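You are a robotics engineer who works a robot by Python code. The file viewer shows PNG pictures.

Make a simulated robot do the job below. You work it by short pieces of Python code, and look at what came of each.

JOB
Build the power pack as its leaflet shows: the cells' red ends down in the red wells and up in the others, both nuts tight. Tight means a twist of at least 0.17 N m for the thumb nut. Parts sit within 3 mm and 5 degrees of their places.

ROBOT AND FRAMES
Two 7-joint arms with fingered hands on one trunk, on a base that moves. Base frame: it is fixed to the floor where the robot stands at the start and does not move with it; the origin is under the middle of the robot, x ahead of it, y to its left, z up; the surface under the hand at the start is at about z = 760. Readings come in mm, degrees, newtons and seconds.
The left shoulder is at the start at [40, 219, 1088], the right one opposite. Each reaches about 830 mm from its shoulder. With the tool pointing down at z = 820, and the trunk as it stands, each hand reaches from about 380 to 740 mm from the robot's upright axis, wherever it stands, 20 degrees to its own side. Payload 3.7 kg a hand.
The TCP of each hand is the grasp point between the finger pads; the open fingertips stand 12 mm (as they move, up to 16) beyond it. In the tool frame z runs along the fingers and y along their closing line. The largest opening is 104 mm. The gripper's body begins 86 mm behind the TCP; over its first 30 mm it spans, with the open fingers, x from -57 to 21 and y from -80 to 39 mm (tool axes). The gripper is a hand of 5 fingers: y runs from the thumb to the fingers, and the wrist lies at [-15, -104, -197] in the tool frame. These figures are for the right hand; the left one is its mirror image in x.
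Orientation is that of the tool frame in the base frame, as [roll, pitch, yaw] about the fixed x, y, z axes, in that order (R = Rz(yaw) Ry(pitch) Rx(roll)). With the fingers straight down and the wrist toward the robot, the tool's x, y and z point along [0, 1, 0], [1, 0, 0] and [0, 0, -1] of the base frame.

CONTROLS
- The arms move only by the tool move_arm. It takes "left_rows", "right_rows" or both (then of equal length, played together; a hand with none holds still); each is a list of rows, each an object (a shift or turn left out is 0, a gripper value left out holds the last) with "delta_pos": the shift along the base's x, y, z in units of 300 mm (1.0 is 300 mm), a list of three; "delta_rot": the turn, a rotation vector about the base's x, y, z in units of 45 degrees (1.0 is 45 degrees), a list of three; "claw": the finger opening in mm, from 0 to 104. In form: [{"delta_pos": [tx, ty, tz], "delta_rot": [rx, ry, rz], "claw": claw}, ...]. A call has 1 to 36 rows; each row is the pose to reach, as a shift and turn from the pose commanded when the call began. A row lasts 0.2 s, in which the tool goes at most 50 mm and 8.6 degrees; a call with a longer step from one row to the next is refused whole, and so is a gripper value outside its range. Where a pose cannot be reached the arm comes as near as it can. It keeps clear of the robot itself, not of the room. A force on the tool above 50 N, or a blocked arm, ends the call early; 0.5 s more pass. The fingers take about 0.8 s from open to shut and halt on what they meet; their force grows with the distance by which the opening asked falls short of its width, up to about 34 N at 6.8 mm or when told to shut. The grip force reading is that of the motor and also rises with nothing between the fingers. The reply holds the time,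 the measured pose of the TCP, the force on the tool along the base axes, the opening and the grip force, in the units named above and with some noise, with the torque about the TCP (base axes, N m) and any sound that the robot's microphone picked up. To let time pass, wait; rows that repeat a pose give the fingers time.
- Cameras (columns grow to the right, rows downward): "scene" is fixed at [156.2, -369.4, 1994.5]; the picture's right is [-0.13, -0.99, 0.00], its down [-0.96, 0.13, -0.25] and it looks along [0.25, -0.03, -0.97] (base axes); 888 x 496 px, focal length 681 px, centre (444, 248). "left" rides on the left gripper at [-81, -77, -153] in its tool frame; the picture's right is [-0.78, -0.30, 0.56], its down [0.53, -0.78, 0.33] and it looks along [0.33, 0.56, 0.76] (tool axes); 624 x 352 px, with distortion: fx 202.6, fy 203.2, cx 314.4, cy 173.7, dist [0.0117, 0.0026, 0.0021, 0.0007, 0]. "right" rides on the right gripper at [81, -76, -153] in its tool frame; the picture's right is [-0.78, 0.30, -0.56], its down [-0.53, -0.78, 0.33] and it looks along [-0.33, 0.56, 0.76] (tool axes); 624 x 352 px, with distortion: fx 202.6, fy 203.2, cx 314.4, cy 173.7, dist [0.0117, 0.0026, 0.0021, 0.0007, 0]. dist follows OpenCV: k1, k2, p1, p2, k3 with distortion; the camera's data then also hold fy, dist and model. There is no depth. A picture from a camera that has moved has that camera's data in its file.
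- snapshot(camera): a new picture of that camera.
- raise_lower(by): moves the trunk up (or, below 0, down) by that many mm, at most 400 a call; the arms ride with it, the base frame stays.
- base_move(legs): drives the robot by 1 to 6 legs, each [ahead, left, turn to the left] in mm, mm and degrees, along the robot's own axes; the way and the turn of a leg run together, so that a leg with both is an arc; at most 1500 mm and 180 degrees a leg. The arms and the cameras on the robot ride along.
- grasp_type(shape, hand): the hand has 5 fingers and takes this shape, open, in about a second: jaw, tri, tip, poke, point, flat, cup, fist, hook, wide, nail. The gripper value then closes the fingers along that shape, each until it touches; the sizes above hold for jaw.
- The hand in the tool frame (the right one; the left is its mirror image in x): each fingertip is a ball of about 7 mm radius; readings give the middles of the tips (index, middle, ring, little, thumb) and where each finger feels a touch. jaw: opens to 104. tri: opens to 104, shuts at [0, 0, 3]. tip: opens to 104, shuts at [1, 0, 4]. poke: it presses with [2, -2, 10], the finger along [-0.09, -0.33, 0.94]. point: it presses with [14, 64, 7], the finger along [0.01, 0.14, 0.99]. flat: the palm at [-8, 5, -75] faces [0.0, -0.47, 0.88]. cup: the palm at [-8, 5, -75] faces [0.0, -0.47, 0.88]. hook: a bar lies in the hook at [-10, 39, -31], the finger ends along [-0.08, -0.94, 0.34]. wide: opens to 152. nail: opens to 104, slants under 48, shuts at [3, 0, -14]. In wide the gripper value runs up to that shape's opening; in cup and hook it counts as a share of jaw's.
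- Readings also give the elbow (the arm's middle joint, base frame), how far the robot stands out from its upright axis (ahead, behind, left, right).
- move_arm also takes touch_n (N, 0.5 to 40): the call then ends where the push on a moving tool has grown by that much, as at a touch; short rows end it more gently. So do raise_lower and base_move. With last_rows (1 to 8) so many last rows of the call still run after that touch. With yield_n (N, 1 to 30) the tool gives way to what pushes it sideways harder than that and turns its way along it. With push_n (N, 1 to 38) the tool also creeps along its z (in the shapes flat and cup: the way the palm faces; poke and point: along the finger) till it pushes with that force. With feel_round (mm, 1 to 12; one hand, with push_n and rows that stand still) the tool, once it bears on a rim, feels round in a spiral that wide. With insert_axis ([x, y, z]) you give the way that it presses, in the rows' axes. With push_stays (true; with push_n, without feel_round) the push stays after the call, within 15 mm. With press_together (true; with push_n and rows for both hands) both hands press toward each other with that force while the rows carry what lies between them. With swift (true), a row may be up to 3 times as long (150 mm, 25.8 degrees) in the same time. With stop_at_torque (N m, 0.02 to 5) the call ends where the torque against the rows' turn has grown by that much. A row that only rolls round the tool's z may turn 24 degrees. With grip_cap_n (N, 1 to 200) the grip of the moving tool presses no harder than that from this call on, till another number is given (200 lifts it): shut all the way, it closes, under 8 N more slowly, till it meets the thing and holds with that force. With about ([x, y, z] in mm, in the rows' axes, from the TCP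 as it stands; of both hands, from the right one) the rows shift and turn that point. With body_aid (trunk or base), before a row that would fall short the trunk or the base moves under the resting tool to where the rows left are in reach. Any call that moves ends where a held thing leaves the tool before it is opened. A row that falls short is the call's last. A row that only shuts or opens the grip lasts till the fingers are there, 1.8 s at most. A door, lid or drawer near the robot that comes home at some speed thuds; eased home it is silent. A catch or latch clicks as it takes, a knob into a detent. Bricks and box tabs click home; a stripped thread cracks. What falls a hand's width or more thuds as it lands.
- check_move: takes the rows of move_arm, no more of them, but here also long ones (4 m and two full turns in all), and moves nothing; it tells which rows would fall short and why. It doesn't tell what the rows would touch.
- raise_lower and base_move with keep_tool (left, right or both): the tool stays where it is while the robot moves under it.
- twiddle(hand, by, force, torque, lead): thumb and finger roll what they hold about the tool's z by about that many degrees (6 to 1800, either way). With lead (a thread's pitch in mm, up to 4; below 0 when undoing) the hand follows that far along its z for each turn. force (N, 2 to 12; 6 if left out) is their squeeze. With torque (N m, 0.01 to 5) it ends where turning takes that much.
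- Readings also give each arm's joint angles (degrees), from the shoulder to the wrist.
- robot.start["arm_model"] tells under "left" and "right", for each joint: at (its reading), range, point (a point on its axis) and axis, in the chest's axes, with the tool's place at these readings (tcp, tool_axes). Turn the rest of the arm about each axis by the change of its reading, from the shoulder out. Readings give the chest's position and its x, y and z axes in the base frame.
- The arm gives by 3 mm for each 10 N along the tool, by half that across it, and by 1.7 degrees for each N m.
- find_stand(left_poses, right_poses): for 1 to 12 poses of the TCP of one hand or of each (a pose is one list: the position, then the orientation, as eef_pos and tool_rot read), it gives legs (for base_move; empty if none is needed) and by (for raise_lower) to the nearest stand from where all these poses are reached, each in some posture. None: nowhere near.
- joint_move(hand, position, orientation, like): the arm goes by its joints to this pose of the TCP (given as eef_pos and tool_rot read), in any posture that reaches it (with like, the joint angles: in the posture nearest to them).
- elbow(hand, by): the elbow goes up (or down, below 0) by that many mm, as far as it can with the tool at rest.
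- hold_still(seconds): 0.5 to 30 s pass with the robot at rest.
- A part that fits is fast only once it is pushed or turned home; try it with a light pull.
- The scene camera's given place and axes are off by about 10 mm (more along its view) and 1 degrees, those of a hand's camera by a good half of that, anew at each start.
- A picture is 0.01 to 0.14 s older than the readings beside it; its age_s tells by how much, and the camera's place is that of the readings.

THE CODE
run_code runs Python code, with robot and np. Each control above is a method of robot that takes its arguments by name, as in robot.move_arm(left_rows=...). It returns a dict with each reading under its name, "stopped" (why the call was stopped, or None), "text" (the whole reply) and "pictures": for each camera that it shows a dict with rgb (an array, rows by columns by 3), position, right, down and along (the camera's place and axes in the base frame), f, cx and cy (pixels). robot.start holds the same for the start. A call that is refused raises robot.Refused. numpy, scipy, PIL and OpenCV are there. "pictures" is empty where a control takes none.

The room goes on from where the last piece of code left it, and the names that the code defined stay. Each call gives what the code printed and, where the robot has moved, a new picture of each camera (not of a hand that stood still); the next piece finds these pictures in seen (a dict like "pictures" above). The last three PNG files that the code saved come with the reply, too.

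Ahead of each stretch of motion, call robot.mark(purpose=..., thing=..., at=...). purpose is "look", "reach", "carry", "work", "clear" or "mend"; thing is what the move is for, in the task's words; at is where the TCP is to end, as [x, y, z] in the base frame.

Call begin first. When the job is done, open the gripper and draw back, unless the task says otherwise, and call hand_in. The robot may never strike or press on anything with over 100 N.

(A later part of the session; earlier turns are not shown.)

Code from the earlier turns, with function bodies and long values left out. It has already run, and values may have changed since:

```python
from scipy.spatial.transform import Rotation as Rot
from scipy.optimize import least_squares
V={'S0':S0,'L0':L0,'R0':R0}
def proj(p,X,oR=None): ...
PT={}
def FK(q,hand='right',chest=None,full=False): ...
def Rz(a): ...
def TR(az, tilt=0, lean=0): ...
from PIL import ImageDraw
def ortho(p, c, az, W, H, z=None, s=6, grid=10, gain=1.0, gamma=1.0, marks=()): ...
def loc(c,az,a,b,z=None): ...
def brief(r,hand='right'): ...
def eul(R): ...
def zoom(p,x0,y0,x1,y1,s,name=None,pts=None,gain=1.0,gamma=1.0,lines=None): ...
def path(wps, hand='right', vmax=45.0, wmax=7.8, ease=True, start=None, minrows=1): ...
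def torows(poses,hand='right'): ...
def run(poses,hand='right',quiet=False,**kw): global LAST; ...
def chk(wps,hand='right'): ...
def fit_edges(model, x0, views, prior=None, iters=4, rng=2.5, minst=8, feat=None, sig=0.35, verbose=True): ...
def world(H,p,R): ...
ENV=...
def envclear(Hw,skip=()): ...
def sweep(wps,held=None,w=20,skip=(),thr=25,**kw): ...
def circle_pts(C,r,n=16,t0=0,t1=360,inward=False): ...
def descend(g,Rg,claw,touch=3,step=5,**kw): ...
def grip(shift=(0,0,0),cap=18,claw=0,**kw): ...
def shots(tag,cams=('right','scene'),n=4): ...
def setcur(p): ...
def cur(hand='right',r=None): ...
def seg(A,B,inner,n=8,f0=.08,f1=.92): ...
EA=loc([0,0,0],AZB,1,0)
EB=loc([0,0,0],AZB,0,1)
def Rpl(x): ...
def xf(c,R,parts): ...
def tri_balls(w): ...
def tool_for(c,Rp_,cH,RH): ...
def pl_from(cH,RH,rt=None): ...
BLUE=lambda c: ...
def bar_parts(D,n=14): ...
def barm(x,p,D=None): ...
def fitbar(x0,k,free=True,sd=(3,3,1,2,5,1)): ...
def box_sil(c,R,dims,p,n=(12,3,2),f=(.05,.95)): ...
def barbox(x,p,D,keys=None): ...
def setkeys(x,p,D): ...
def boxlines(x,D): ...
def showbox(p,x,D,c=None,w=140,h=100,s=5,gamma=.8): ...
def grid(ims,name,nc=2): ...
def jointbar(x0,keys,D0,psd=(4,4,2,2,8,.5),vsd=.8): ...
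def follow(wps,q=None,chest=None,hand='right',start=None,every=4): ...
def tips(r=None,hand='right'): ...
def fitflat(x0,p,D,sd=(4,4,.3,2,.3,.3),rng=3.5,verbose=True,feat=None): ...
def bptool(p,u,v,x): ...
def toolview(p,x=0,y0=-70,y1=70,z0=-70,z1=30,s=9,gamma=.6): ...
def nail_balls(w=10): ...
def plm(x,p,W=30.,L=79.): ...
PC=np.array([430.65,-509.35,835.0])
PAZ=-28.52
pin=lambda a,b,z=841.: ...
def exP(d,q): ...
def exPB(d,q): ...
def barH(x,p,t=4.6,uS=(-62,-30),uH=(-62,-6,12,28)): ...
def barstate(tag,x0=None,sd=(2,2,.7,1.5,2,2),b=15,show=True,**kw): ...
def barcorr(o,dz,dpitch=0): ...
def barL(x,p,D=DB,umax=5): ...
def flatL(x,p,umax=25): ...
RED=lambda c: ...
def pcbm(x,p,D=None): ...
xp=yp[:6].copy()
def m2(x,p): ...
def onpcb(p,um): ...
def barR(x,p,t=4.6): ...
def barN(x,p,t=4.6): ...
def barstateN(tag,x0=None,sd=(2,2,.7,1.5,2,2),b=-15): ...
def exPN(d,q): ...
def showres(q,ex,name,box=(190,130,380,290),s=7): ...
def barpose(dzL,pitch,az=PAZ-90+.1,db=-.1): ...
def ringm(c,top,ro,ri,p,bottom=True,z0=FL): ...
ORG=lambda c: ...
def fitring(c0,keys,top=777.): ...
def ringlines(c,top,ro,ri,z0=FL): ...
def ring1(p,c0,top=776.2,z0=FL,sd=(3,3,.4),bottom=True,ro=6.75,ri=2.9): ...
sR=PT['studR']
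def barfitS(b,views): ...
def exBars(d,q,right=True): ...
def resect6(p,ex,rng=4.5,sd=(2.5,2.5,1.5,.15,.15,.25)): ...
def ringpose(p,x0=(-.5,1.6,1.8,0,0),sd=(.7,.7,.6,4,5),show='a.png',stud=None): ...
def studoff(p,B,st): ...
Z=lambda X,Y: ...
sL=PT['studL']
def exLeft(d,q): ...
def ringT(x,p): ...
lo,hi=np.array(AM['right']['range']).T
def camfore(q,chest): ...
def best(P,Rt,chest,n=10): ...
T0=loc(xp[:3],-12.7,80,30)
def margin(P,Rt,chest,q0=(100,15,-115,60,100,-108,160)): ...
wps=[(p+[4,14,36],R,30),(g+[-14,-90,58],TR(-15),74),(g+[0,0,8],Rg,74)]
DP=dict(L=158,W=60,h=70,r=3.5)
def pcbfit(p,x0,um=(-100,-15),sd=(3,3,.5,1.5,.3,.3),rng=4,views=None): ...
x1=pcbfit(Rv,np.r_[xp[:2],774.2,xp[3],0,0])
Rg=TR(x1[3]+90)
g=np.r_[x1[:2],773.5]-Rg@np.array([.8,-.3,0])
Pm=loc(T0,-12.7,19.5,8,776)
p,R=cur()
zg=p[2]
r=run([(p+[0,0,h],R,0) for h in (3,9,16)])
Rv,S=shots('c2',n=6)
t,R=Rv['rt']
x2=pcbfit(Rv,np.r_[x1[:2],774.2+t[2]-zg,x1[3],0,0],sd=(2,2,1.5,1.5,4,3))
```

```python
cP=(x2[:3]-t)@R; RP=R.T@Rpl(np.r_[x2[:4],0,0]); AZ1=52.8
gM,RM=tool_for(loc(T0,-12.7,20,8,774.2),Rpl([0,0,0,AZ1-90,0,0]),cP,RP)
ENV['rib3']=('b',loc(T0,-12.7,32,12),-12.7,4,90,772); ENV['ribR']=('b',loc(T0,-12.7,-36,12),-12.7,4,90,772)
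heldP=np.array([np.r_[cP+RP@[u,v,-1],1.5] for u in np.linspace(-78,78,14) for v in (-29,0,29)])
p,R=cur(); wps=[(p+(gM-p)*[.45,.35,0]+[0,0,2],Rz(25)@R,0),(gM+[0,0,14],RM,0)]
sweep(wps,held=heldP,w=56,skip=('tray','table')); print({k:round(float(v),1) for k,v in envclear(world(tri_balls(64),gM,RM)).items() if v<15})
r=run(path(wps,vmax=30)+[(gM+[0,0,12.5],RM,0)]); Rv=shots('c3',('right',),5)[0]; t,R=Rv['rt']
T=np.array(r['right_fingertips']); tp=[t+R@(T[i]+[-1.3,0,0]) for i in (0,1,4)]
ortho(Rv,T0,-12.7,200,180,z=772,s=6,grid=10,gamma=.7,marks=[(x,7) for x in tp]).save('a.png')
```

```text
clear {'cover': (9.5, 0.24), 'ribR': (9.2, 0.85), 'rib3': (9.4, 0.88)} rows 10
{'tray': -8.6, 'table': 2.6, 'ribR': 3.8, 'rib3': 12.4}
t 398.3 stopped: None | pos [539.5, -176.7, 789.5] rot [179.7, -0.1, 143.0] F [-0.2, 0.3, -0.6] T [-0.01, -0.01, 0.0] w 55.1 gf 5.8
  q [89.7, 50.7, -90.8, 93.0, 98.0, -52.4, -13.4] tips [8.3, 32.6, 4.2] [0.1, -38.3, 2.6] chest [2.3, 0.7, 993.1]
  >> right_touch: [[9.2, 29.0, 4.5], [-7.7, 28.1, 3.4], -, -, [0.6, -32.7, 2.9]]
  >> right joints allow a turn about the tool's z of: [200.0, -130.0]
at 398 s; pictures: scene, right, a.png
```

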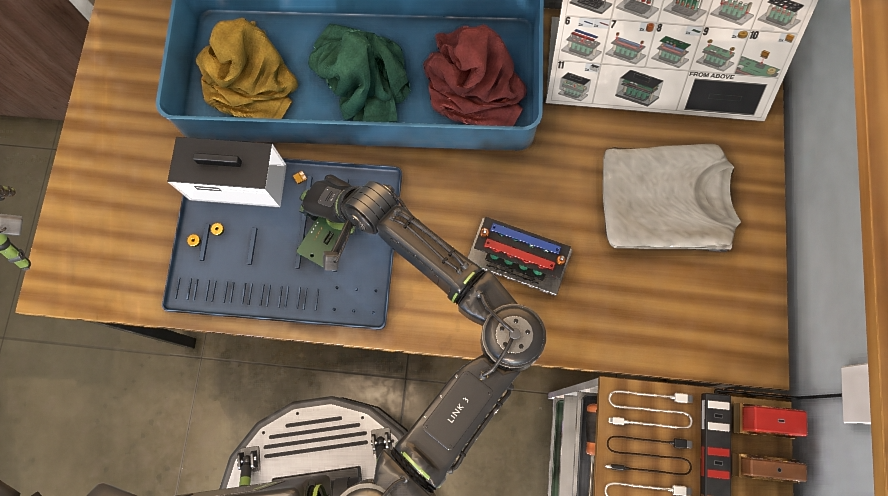

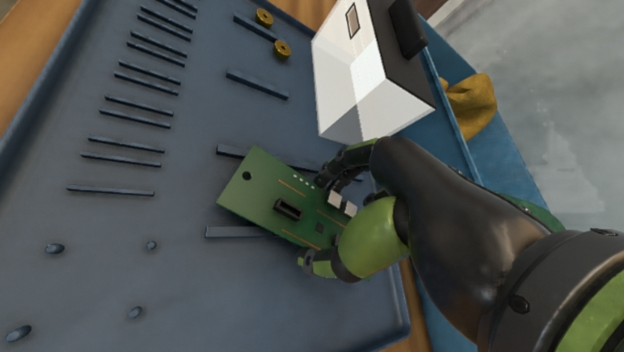

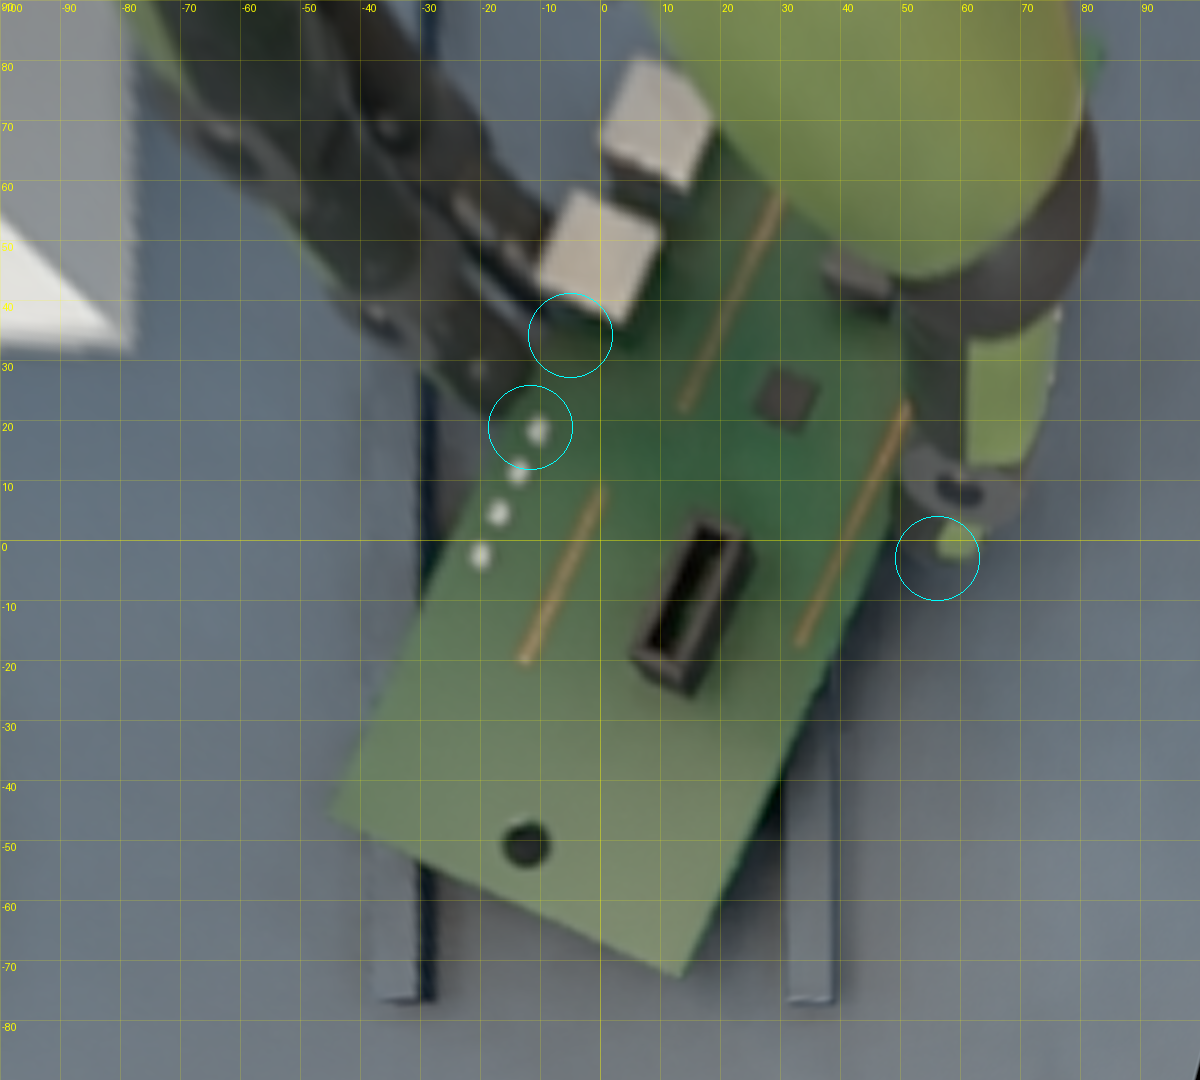

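```python
p,R=cur(); r=descend(p-[0,0,14.5],R,0,touch=1.5,step=4)
p,R=cur(); Rg=Rz(-180)@R; cb=p+R@np.r_[cP[:2],0]; g=cb-Rg@np.array([-2.5,-.5,0])+[0,0,25]
robot.mark(purpose='reach',thing='green board',at=list(map(float,(g-[0,0,25]).round())))
ps=[(p,R,64),(p+[0,0,8],R,66),(np.r_[(p[:2]+g[:2])/2,p[2]+19],R,72),(g,Rz(-5)@R,74)]+[(g,Rz(a)@R,74) for a in (-20,-43,-66,-89,-112,-135,-155,-170,-177,-180)]
print(robot.check_move(right_rows=torows(ps))['text'].split('\n')[0])
r=run(ps); Rv,S=shots('c4',n=6)
x3=pcbfit(Rv,np.r_[cb[:2],774.2,AZ1-90,0,0],um=(15,100),sd=(4,4,.5,2,.5,.5),rng=5); t,R=Rv['rt']; print((x3[:3]-t)@R)
zoom(Rv,190,110,410,300,6,'a.png',gamma=.7,lines=boxlines(x3,dict(DP,t=.01)))
```

```text
t 400.0 stopped: stopped in row 4 (right hand): the force on the tool changed by as much as was asked; the commanded pose now lies on the row's line, as far along as the tool got | pos [538.9, -174.9, 775.2] rot [179.7, -0.1, 143.0] F [-0.4, -0.1, -0.1] T [-0.05, 0.02, -0.01] w 56.6 gf 6.2
  q [88.2, 50.5, -91.1, 92.8, 97.1, -51.1, -13.6] tips [8.3, 32.6, 4.2] [-1.3, -38.0, 2.8] chest [2.2, 0.7, 993.1]
  >> right_touch: [[9.0, 27.3, 4.0], [-9.0, 28.0, 3.8], -, -, [-0.6, -32.8, 3.5]]
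  >> right joints allow a turn about the tool's z of: [190.0, -140.0]
  >> stopped in row 4 (right hand): the force on the tool changed by as much as was asked; the commanded pose now lies on the row's line, as far along as the tool got
every row is in reach
t 404.1 stopped: None | pos [537.7, -176.5, 799.4] rot [179.6, 0.0, -37.0] F [0.5, 0.4, 0.0] T [0.01, -0.02, -0.02] w 76.4 gf 0.1
  q [101.5, 9.1, -115.7, 52.8, 104.4, -114.9, 164.4] tips [8.7, 44.1, 4.2] [-0.5, -45.3, 2.7] chest [1.8, 0.9, 994.4]
  >> right joints allow a turn about the tool's z of: [20.0, -290.0]
fit [ 536.54 -172.98  773.76  -37.01    0.61    0.43] +- [0.3  0.35 0.45 0.36 0.41 0.43] n [26] rms 0.25
[-4.05 -1.4  26.08]
at 404 s; pictures: scene, right, a.png
```

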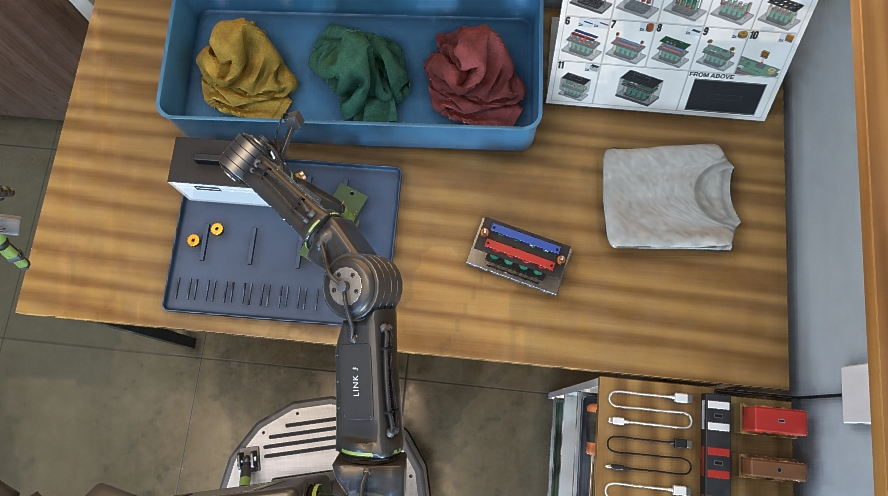

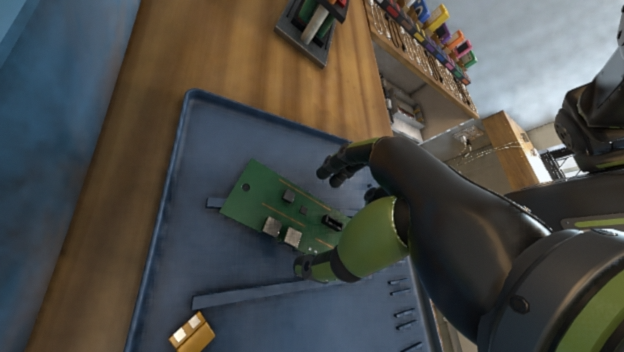

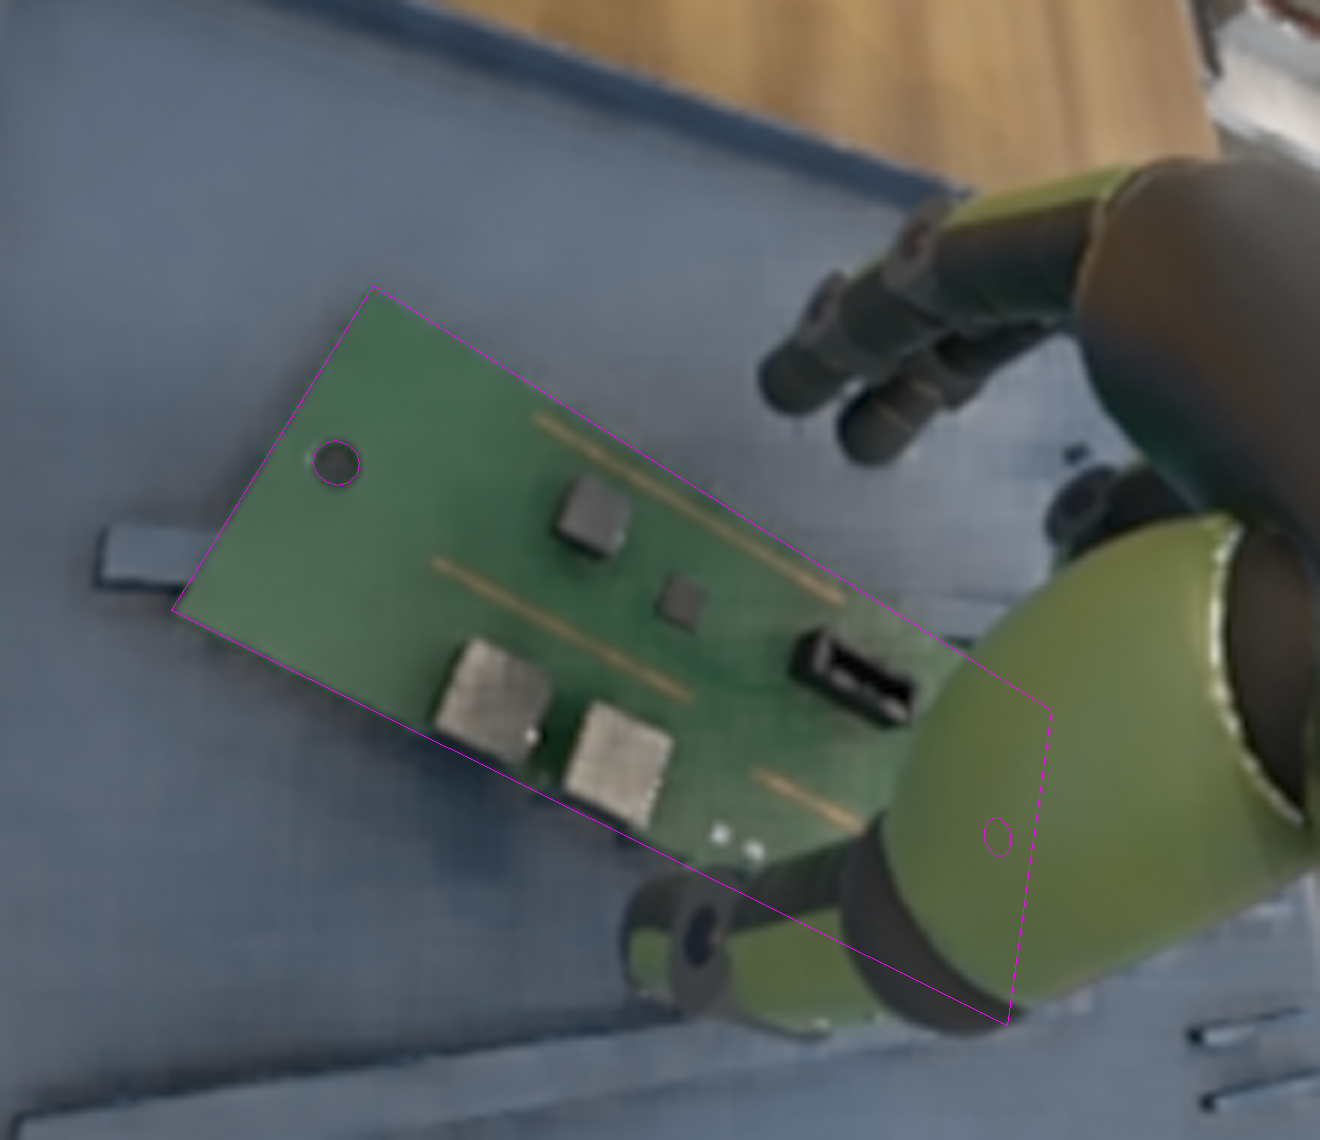

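```python
p,R=cur(); Rg=TR(x3[3]-90); g=np.r_[x3[:2],773.5]-Rg@np.array([-2.7,-1.2,0])
chk([(g,Rg,70)])
r=descend(g,Rg,70,touch=1.5,step=5)
r=grip((0,0,.2 if r['stopped'] else 0),cap=6); print(r['right_fingertips'])
robot.mark(purpose='carry',thing='green board',at=list(map(float,pin(0,0,851).round())))
p,R=cur(); zg=p[2]; r=run([(p+[0,0,h],R,0) for h in (3,9,16)])
Rv,S=shots('c5',n=6); t,R=Rv['rt']; x4=pcbfit(Rv,np.r_[x3[:2],774.2+t[2]-zg,x3[3],0,0],um=(15,100),sd=(2,2,1.5,1.5,4,3)); print((x4[:3]-t)@R)
zoom(Rv,190,110,410,300,6,'a.png',gamma=.7,lines=boxlines(x4,dict(DP,t=.01)))
```

```text
every row is in reach
t 406.1 stopped: stopped in row 6 (right hand): the force on the tool changed by as much as was asked; the commanded pose now lies on the row's line, as far along as the tool got | pos [536.8, -177.9, 776.0] rot [-179.8, 0.0, -36.9] F [0.3, -0.7, 0.6] T [-0.02, 0.01, -0.03] w 71.3 gf 0.0
  q [99.2, 9.6, -115.6, 53.8, 103.2, -112.4, 165.7] tips [7.9, 42.4, 4.0] [0.4, -42.5, 2.9] chest [1.8, 1.0, 994.4]
  >> right_touch: [-, [-13.3, 42.2, 11.8], -, -, -]
  >> right joints allow a turn about the tool's z of: [10.0, -320.0]
  >> stopped in row 6 (right hand): the force on the tool changed by as much as was asked; the commanded pose now lies on the row's line, as far along as the tool got
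t 407.6 stopped: None | pos [536.8, -178.0, 775.9] rot [-179.8, 0.0, -36.9] F [0.1, 0.0, 1.6] T [-0.05, 0.08, 0.0] w 54.6 gf 5.8
  q [99.2, 9.7, -115.6, 53.9, 103.2, -112.4, 165.7] tips [8.6, 33.0, 2.9] [-0.4, -37.9, 2.9] chest [1.8, 0.9, 994.4]
  >> right_touch: [[9.4, 28.0, 3.2], [-10.1, 29.8, 5.8], -, -, [-0.1, -32.4, 3.9]]
  >> right joints allow a turn about the tool's z of: [10.0, -320.0]
[[8.6, 33.0, 2.9], [-9.5, 33.8, 4.9], [-24.7, -7.4, -59.5], [-35.8, -7.6, -65.5], [-0.4, -37.9, 2.9]]
t 408.7 stopped: None | pos [537.7, -176.8, 792.8] rot [-179.8, 0.0, -36.9] F [0.2, 0.5, -0.8] T [0.0, 0.0, -0.01] w 54.5 gf 5.3
  q [100.7, 9.9, -114.8, 54.3, 103.6, -114.0, 165.6] tips [8.4, 32.7, 4.2] [-0.4, -37.9, 2.9] chest [1.8, 0.9, 994.4]
  >> right_touch: [[9.5, 27.8, 3.9], [-9.2, 27.3, 4.7], -, -, [0.0, -32.5, 3.0]]
  >> right joints allow a turn about the tool's z of: [10.0, -320.0]
fit [ 536.7  -172.55  790.53  -36.64    2.77   -1.42] +- [0.41 0.42 1.23 0.28 0.85 0.73] n [26] rms 0.15
[-3.5  -2.92  1.29]
at 409 s; pictures: scene, right, a.png
```

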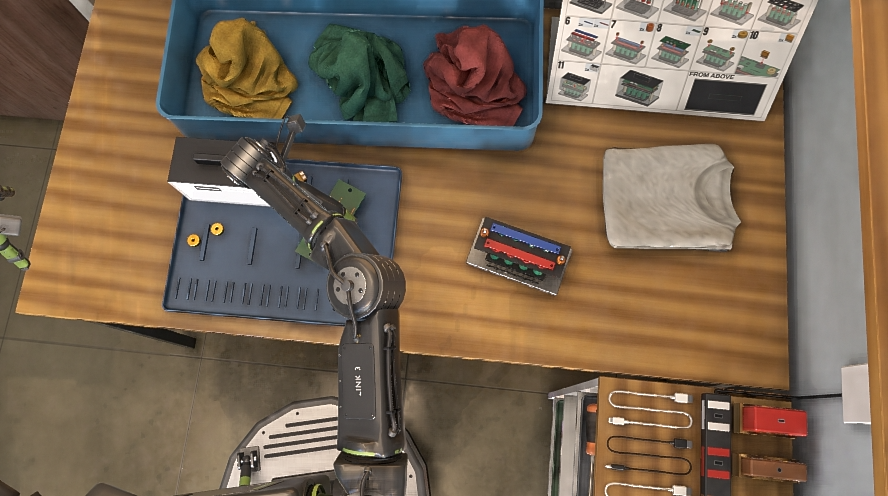

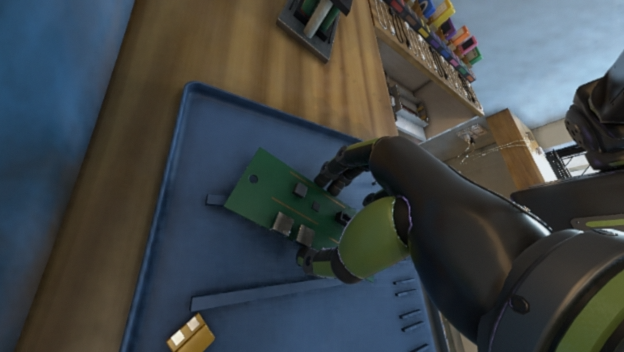

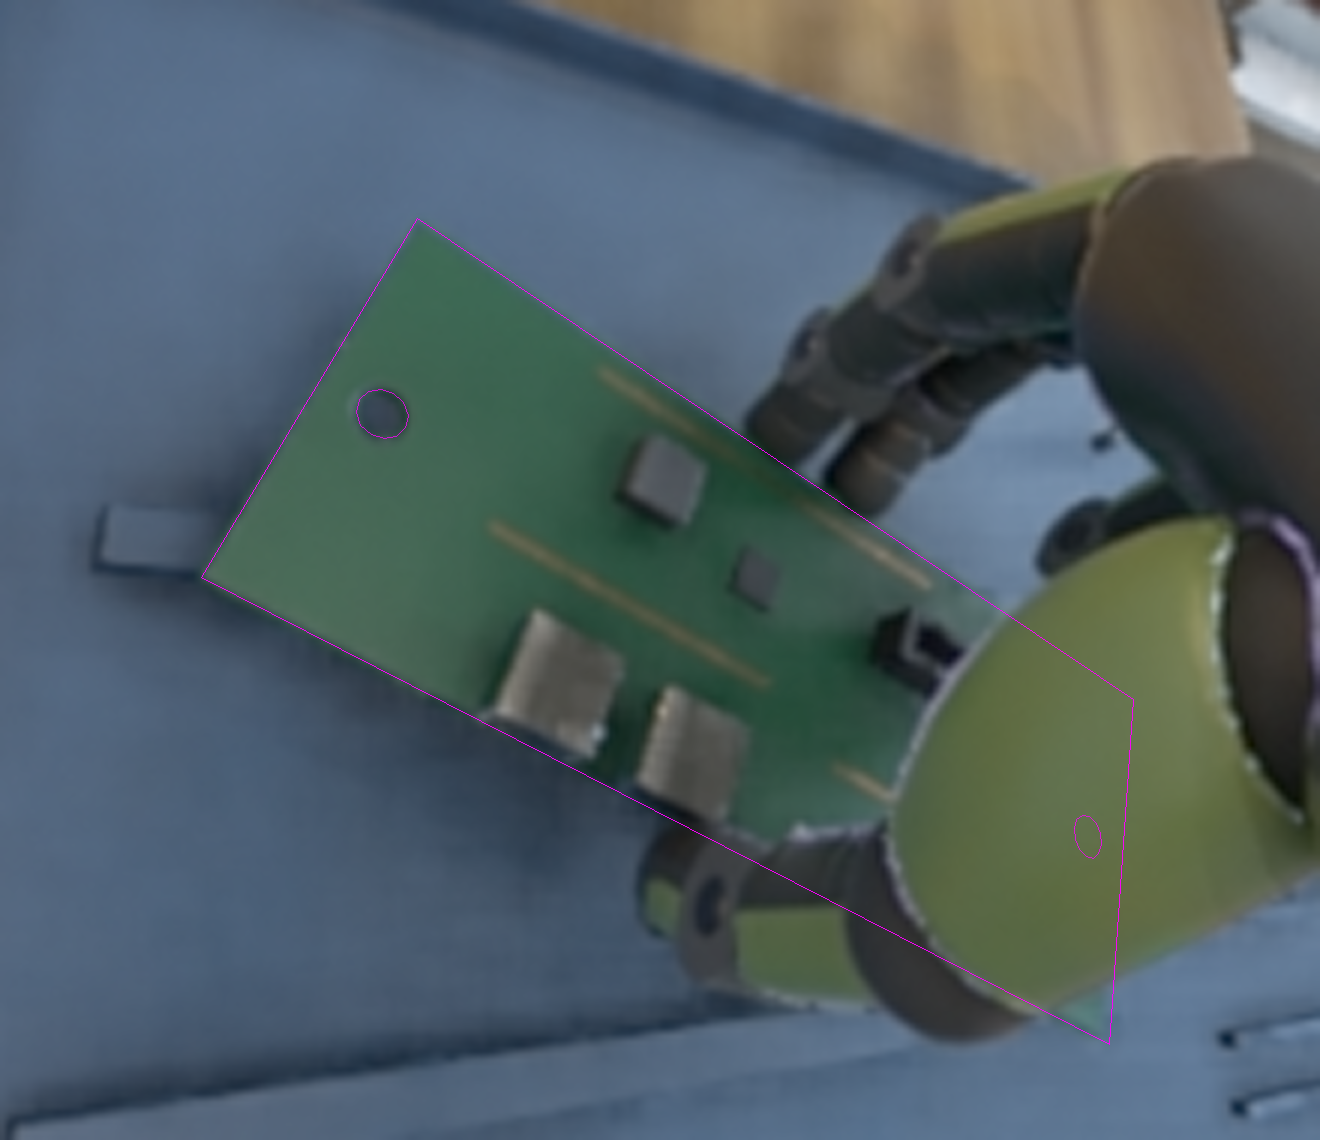

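```python
x4f=np.r_[x4[:3],x4[3]+180,-x4[4]*.6,-x4[5]*.5]; cP=(x4[:3]-t)@R; cP[2]=1.7; RP=R.T@Rpl(x4f)
heldP=np.array([np.r_[cP+RP@[u,v,-1],1.5] for u in np.linspace(-78,78,40) for v in (-29,-15,0,15,29)])
RT_=TR(PAZ+(x4[3]-90-(eul(R)[2]-90))*-1); gT=pin(0,0,871.5)-RT_@cP; print(gT,eul(RT_))
p,R=cur(); wps=[(p+[-6,-20,24],Rz(8)@R,0),(np.array([495,-330,866.]),Rz(50)@R,0),(gT+[12,45,15],Rz(-10)@RT_,0),(gT+[0,0,3],RT_,0)]
sweep(wps,held=heldP,w=56,skip=('tray','table')); ps=path(wps,vmax=30,wmax=7)+[(gT+[0,0,1],RT_,0),(gT,RT_,0)]
print(len(ps),robot.check_move(right_rows=torows(ps))['text'].split('\n')[0])
```

```text
[ 434.89 -507.68  873.2 ] [180.0, 0.0, 61.27634118391414]
clear {'ribR': (21.8, 0.02), 'rib3': (20.4, 0.02), 'studL': (9.4, 1.0), 'studR': (7.6, 1.0), 'plate': (22.9, 1.0)} rows 14
18 every row is in reach
at 409 s; pictures: scene
```

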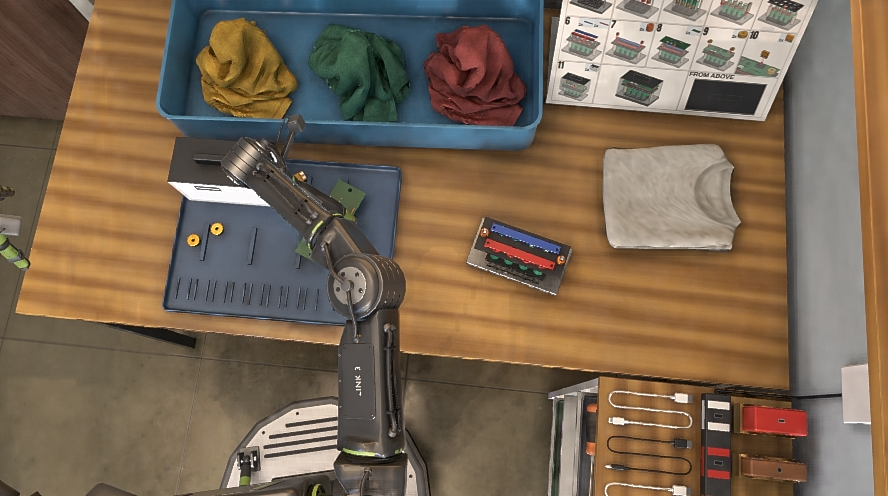

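```python
r=run(ps)
print(brief(r) if callable(brief) else '')
shots('pc1',['right','scene'],3)
print(cur())
```

```text
t 413.5 stopped: None | pos [433.9, -508.2, 872.7] rot [179.8, 0.1, 60.9] F [-0.5, -0.6, -1.0] T [0.02, 0.03, -0.01] w 54.7 gf 6.2
  q [135.0, 90.3, -120.2, 107.5, 67.4, -78.1, 46.2] tips [7.3, 32.8, 3.8] [-1.0, -38.1, 2.6] chest [-0.3, -1.4, 994.8]
  >> right_touch: [[6.5, 27.5, 3.8], [-8.1, 28.2, 3.9], -, -, [-1.2, -32.4, 2.8]]
  >> right joints allow a turn about the tool's z of: [130.0, -140.0]
t 413.5 stopped: None | pos [433.9, -508.2, 872.7] rot [179.8, 0.1, 60.9] F [-0.5, -0.6, -1.0] T [0.02, 0.03, -0.01] w 54.7 gf 6.2
  q [135.0, 90.3, -120.2, 107.5, 67.4, -78.1, 46.2] tips [7.3, 32.8, 3.8] [-1.0, -38.1, 2.6] chest [-0.3, -1.4, 994.8]
  >> right_touch: [[6.5, 27.5, 3.8], [-8.1, 28.2, 3.9], -, -, [-1.2, -32.4, 2.8]]
  >> right joints allow a turn about the tool's z of: [130.0, -140.0]
None
(array([ 434.18, -508.54,  873.15]), array([[ 0.48,  0.87,  0.  ],
       [ 0.87, -0.48, -0.  ],
       [-0.  ,  0.  , -1.  ]]))
at 413 s; pictures: scene, right
```

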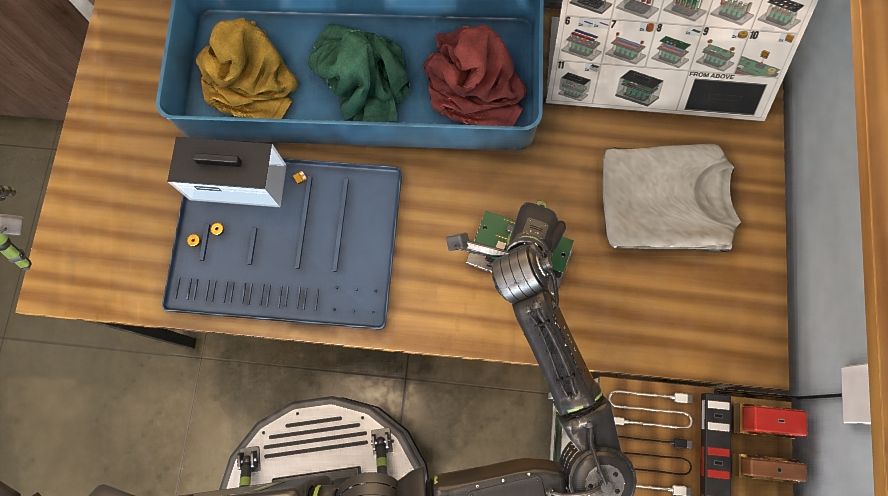

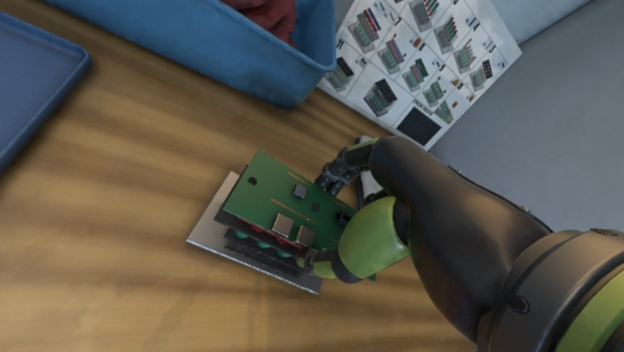

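```python
print(DP, PT.keys())
zoom(V['Rpc1'],170,120,400,310,5,'a.png',gamma=.6)
zoom(V['Spc1'],440,190,600,310,7,'b.png',gamma=.7)
```

```text
{'L': 158, 'W': 60, 'h': 70, 'r': 3.5} dict_keys(['nutA', 'nutB', 'ringA', 'ringB', 'pcbL', 'pcbR', 'plF', 'plN', 'redL', 'redR', 'bluF', 'bluN', 'tubeA', 'tubeB', 'cvTNR', 'cvTFR', 'cvBNR', 'cvBNL', 'bump1', 'bump2', 'pcbNL', 'pcbNR', 'pcbFL', 'pcbFR', 'plNL', 'plNR', 'plFL', 'plFR', 'studL', 'bsFL', 'bsNL', 'studLb', 'cvTNL', 'bump3', 'cvTFL', 'band1', 'band2', 'band3', 'band4', 'band5', 'band6', 'band7', 'band8', 'tabNL', 'bsNLb', 'hNL', 'hNLb', 'bsNR', 'bsNRb', 'hNR', 'hNRb', 'bsFLb', 'hFL', 'hFLb', 'bsFR', 'bsFRb', 'hFR', 'hFRb', 'studR', 'studRb', 'wF1', 'dF1', 'wF2', 'dF2', 'wF3', 'dF3', 'wF4', 'dF4', 'wN1', 'dN1', 'wN2', 'dN2', 'wN3', 'dN3', 'wN4', 'dN4'])
at 413 s; pictures: a.png, b.png
```

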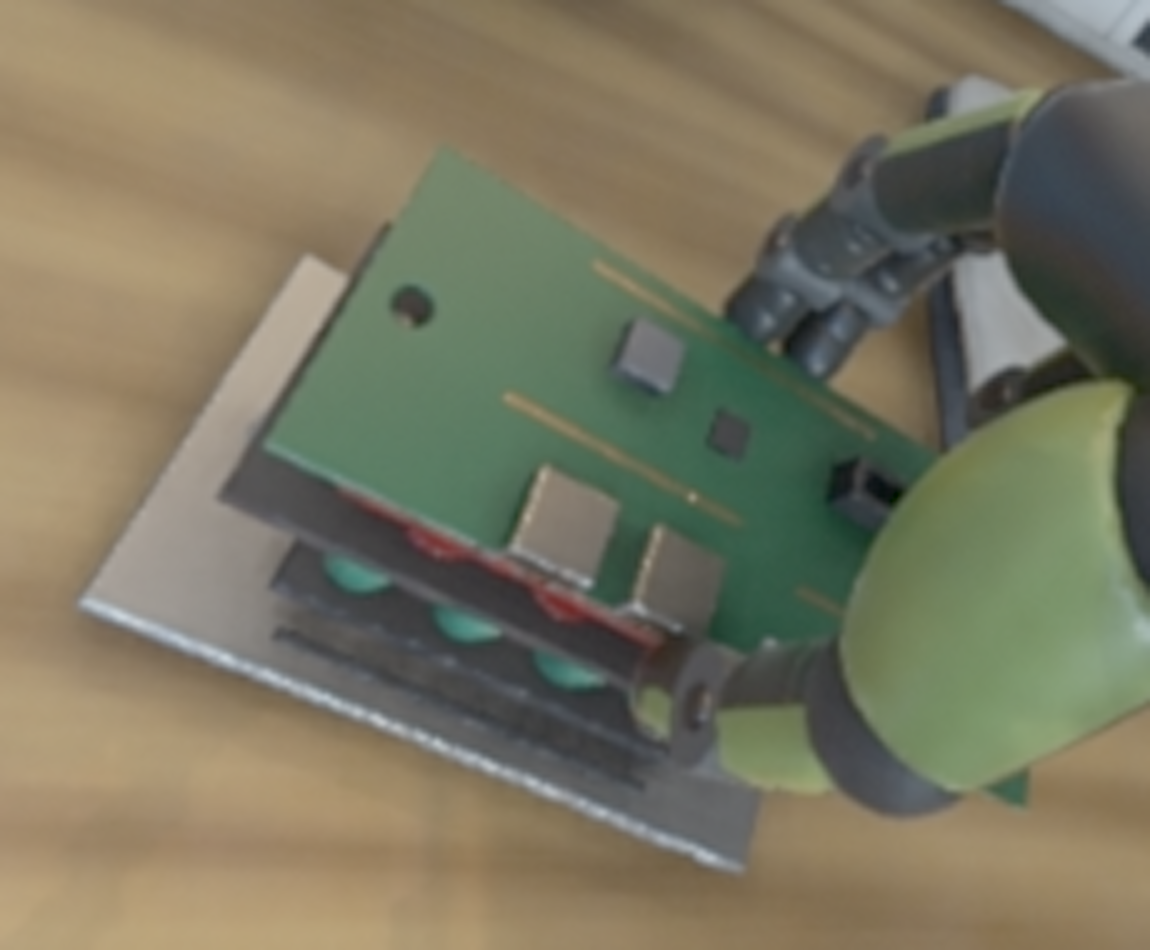

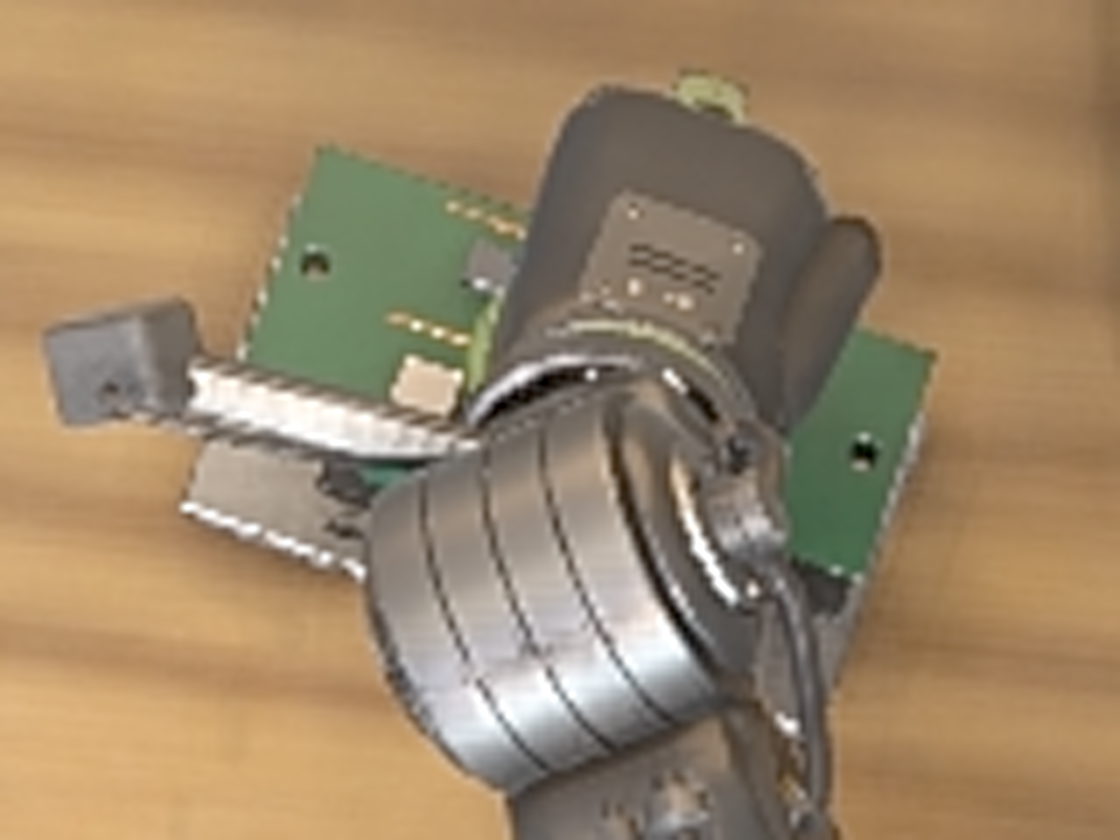

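```python
def exPB(d,q):
    A=lambda a,b,z=835.:pin(a,b,z)+d
    return [seg(A(-79,-30),A(-79,-14),5*EA,5,.1,.95),seg(A(-79,10),A(-79,30),5*EA,5,.1,.9),seg(A(-79,-30,827),A(-68,-30,827),5*EB,3),seg(A(-62,-30,827),A(-5,-30,827),5*EB,8),
            seg(PT['bsNL']+d,PT['bsFL']+d,5*EA,14,.05,.95),seg(PT['bsNLb']+d,PT['bsNRb']+d,5*EB,16,.03,.95),seg(PT['bsFL']+d,PT['bsFR']+d,-5*EB,3,.01,.06),seg(PT['bsNR']+d,PT['bsFR']+d,-5*EA,4,.03,.2)]
q=V['Rpc1']; x=resect6(q,exPB); print(q['rt'][0],eul(q['rt'][1]),cur()[0])
showres(q,exPB,'a.png',(170,130,400,310),5)
print(pl_from(cP,RP,q['rt']), PC,PAZ, PT['studL'],PT['studR'])
```

```text
fit [-0.48 -2.38 -1.   -0.11  0.07  0.49] +- [0.16 0.13 0.44 0.1  0.11 0.09] n [58] rms 0.34
[ 434.84 -506.47  874.46] [179.80844555005947, -0.047181887091198534, 60.555284886484486] [ 434.18 -508.54  873.15]
[ 430.58 -508.09  872.75 -119.24   -1.32    0.79] [ 430.65 -509.35  835.  ] -28.52 [ 464.06 -447.72  862.79] [ 397.51 -570.76  862.79]
at 413 s; pictures: a.png
```

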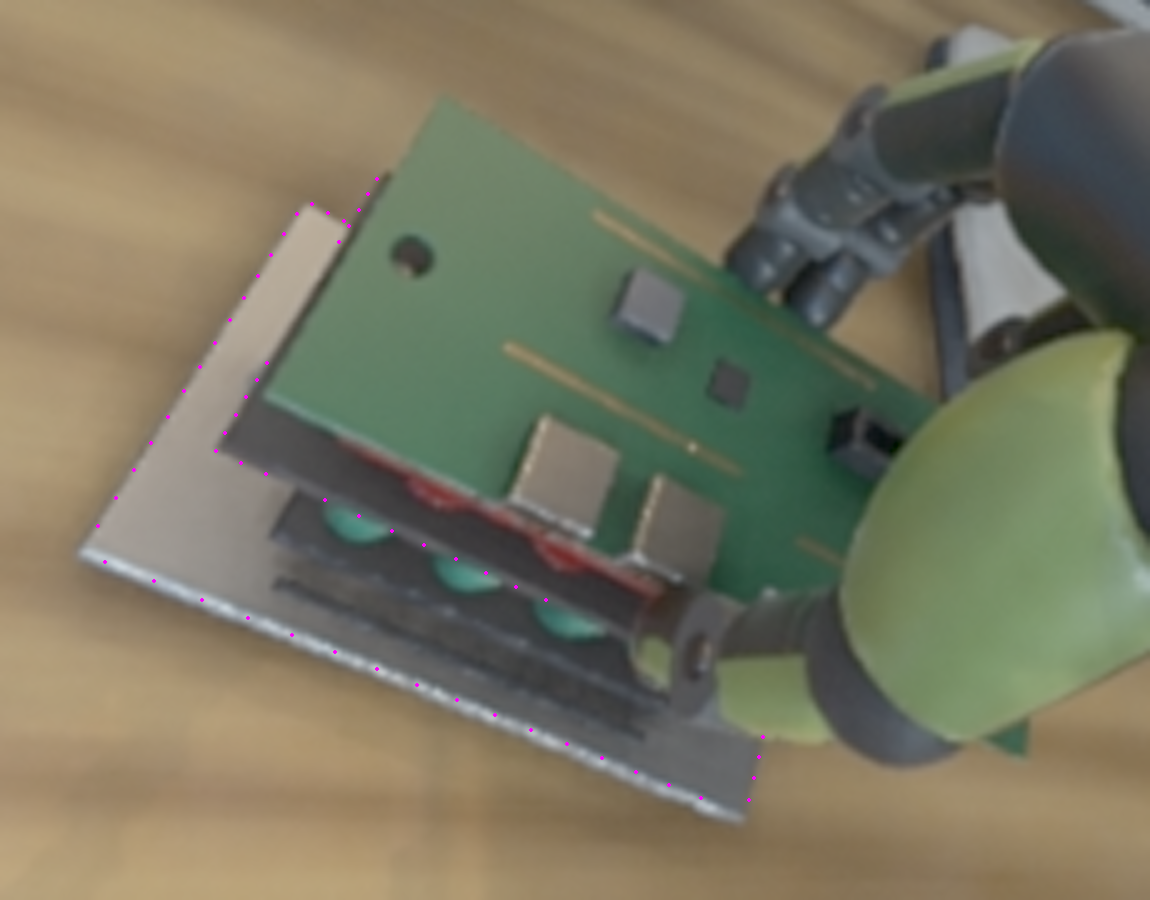

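```python
def pcbF(x,p):
    c=np.array(x[:3]);R=Rpl(x);L,W=79,30;A=lambda u,v,w=0:np.array([u,v,w],float)
    if p['cam']=='scene':
        parts=[circle_pts(A(-70,0),3.4,8),circle_pts(A(70,0),3.4,8),seg(A(-L,W),A(-30,W),A(0,-4),8),seg(A(62,W),A(L,W),A(0,-4),4),seg(A(-L,-18),A(-L,W),A(4,0),8),seg(A(L,-W),A(L,W),A(-4,0),10),seg(A(63,-W,-2),A(L,-W,-2),A(0,4),4)]
    else:
        parts=[circle_pts(A(-70,0),3.4,10),seg(A(-L,W),A(-22,W),A(0,-4),12),seg(A(20,W),A(40,W),A(0,-4),4),seg(A(-L,-W,-2),A(-45,-W,-2),A(0,4),8),seg(A(-L,-W,-1),A(-L,W,-1),A(4,0),12),seg(A(70,-W,-2),A(L,-W,-2),A(0,4),3),seg(A(L,-W),A(L,-22),A(-4,0),3)]
    return xf(c,R,parts)
def pcbstate(tag,x0=None,sd=(2,2,.8,1,1.5,1)):
    q,s=V['R'+tag],V['S'+tag]; resect6(q,exPB); setcur(q)
    x0=pl_from(cP,RP,q['rt']) if x0 is None else np.array(x0)
    x=fit_edges(pcbF,x0,[q,s],lambda x:(x-x0)/np.array(sd),iters=7,rng=2.5,minst=5)
    R=Rpl(x);o=[]
    for u,st in ((-70,PT['studL']),(70,PT['studR'])):
        d=x[:3]+R@[u,0,-2]-st; o.append([d@EA,d@EB,d[2]])
    print('x0',x0,'\nholes-studs',np.round(o,2).tolist(),'in hand',(x[:3]-q['rt'][0])@q['rt'][1])
    for p,box,sc,n in ((q,(200,140,390,295),6,'a.png'),(s,(460,200,585,290),9,'b.png')):
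        im=zoom(p,*box,sc,gamma=.65); d=ImageDraw.Draw(im)
        for u,v in proj(p,pcbF(x,p)[0]): X=(u-box[0]+.5)*sc-.5;Y=(v-box[1]+.5)*sc-.5; d.ellipse([X-1.5,Y-1.5,X+1.5,Y+1.5],fill=(255,0,255))
        for u,v in proj(p,np.array([PT['studL'],PT['studR']])): X=(u-box[0]+.5)*sc-.5;Y=(v-box[1]+.5)*sc-.5; d.ellipse([X-2,Y-2,X+2,Y+2],fill=(0,255,255))
        im.save(n)
    return x,np.array(o)
xP,oP=pcbstate('pc1'); print(sL,sR)
```

```text
fit [-0.48 -2.38 -1.   -0.11  0.07  0.49] +- [0.16 0.13 0.44 0.1  0.11 0.09] n [58] rms 0.34
fit [ 431.14 -508.93  872.14 -117.95   -1.33    0.35] +- [0.12 0.11 0.27 0.12 0.39 0.27] n [52, 50] rms 0.34
x0 [ 430.58 -508.09  872.75 -119.24   -1.32    0.79] 
holes-studs [[-0.51, -0.44, 7.77], [-0.4, 0.68, 6.92]] in hand [-3.96 -2.02  2.32]
[ 464.06 -447.72  862.79] [ 397.51 -570.76  862.79]
at 413 s; pictures: a.png, b.png
```

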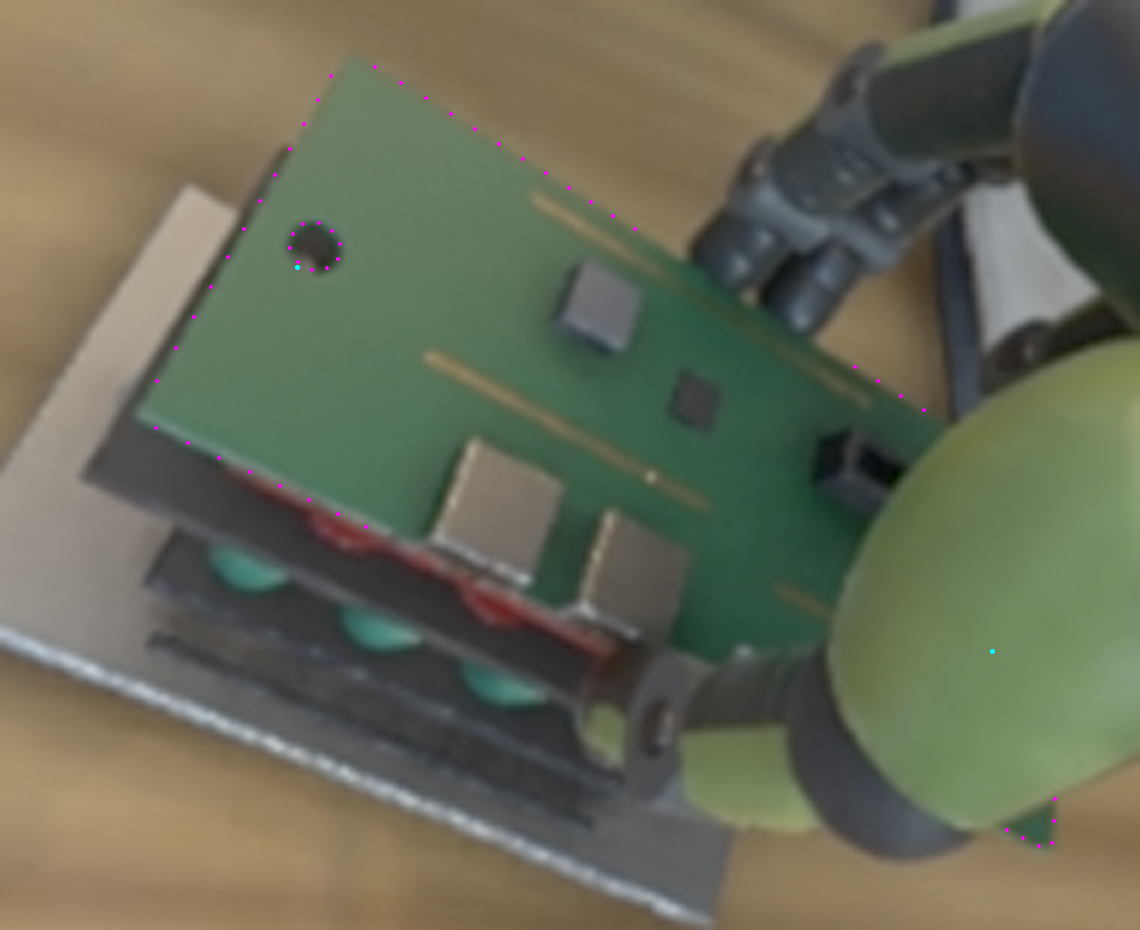

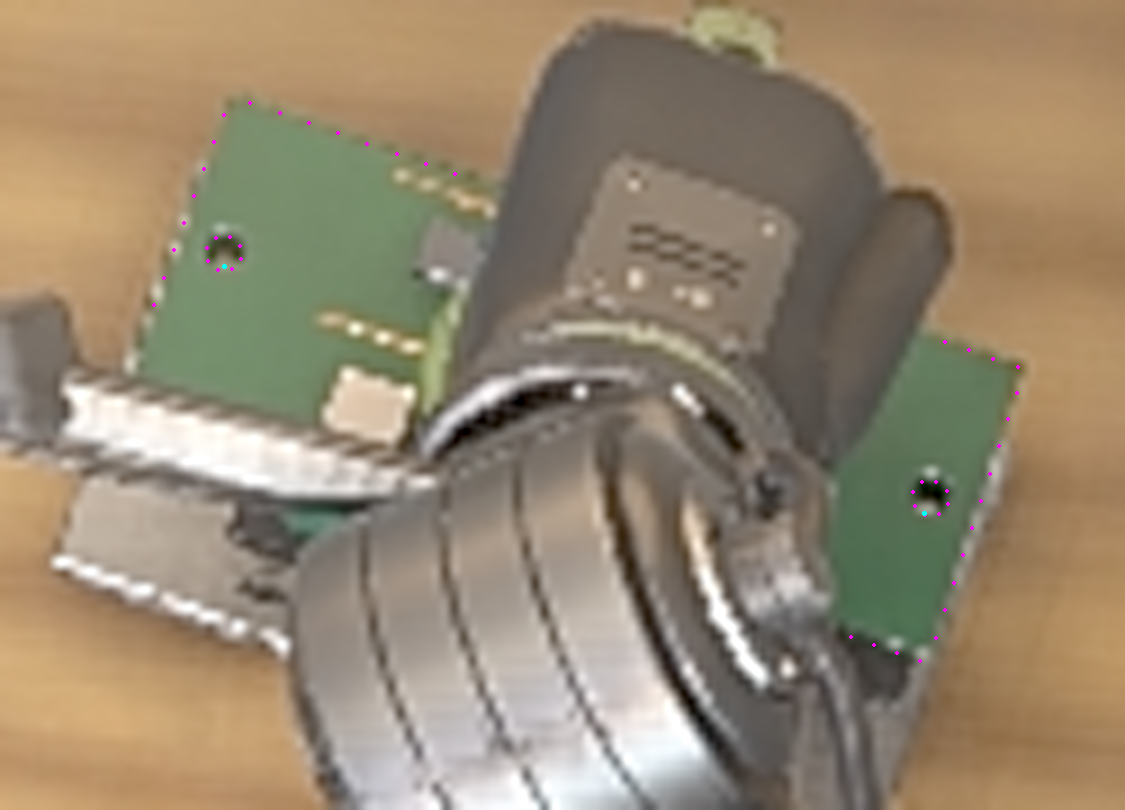

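```python
q=V['Rpc1']; t,R=q['rt']
cP=(xP[:3]-t)@R; RP=R.T@Rpl(xP)
mid=(sL+sR)/2; azS=np.degrees(np.arctan2(*(sR-sL)[[1,0]])); print(azS)
gT,RT_=tool_for(np.r_[mid[:2],862.8+2+1.5],Rz(azS),cP,RP); print(gT-t,eul(RT_))
robot.mark(purpose='carry',thing='green board',at=[float(v) for v in gT-[0,0,18]])
r=descend(gT,RT_,None,touch=2,step=3)
shots('pc2',['right','scene'],3); xP,oP=pcbstate('pc2')
```

```text
-118.40948911198382
[-0.38 -0.3  -5.81] [178.47333045653497, 0.26615406638239186, 60.09143640984123]
t 414.2 stopped: None | pos [433.8, -508.0, 869.0] rot [178.8, 0.0, 60.8] F [0.3, -0.3, -0.4] T [0.04, -0.03, -0.01] w 55.0 gf 6.5
  q [134.4, 91.3, -120.4, 108.6, 65.8, -76.9, 46.9] tips [7.9, 32.9, 4.3] [-1.0, -38.1, 2.6] chest [-0.3, -1.5, 994.8]
  >> right_touch: [[7.9, 27.1, 3.9], [-7.5, 28.2, 4.1], -, -, [-0.9, -32.1, 3.0]]
  >> right joints allow a turn about the tool's z of: [140.0, -150.0]
fit [ 0.09 -1.94 -1.1  -0.1   0.1   0.48] +- [0.16 0.13 0.42 0.1  0.11 0.09] n [58] rms 0.33
fit [ 431.3  -509.75  866.17 -117.99    0.08   -0.39] +- [0.12 0.11 0.27 0.12 0.38 0.26] n [52, 50] rms 0.33
x0 [ 431.17 -509.62  866.54 -117.98   -0.2     0.24] 
holes-studs [[0.17, 0.18, 0.9], [0.28, 1.21, 1.85]] in hand [-4.02 -1.86  2.7 ]
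at 414 s; pictures: scene, right, a.png, b.png
```

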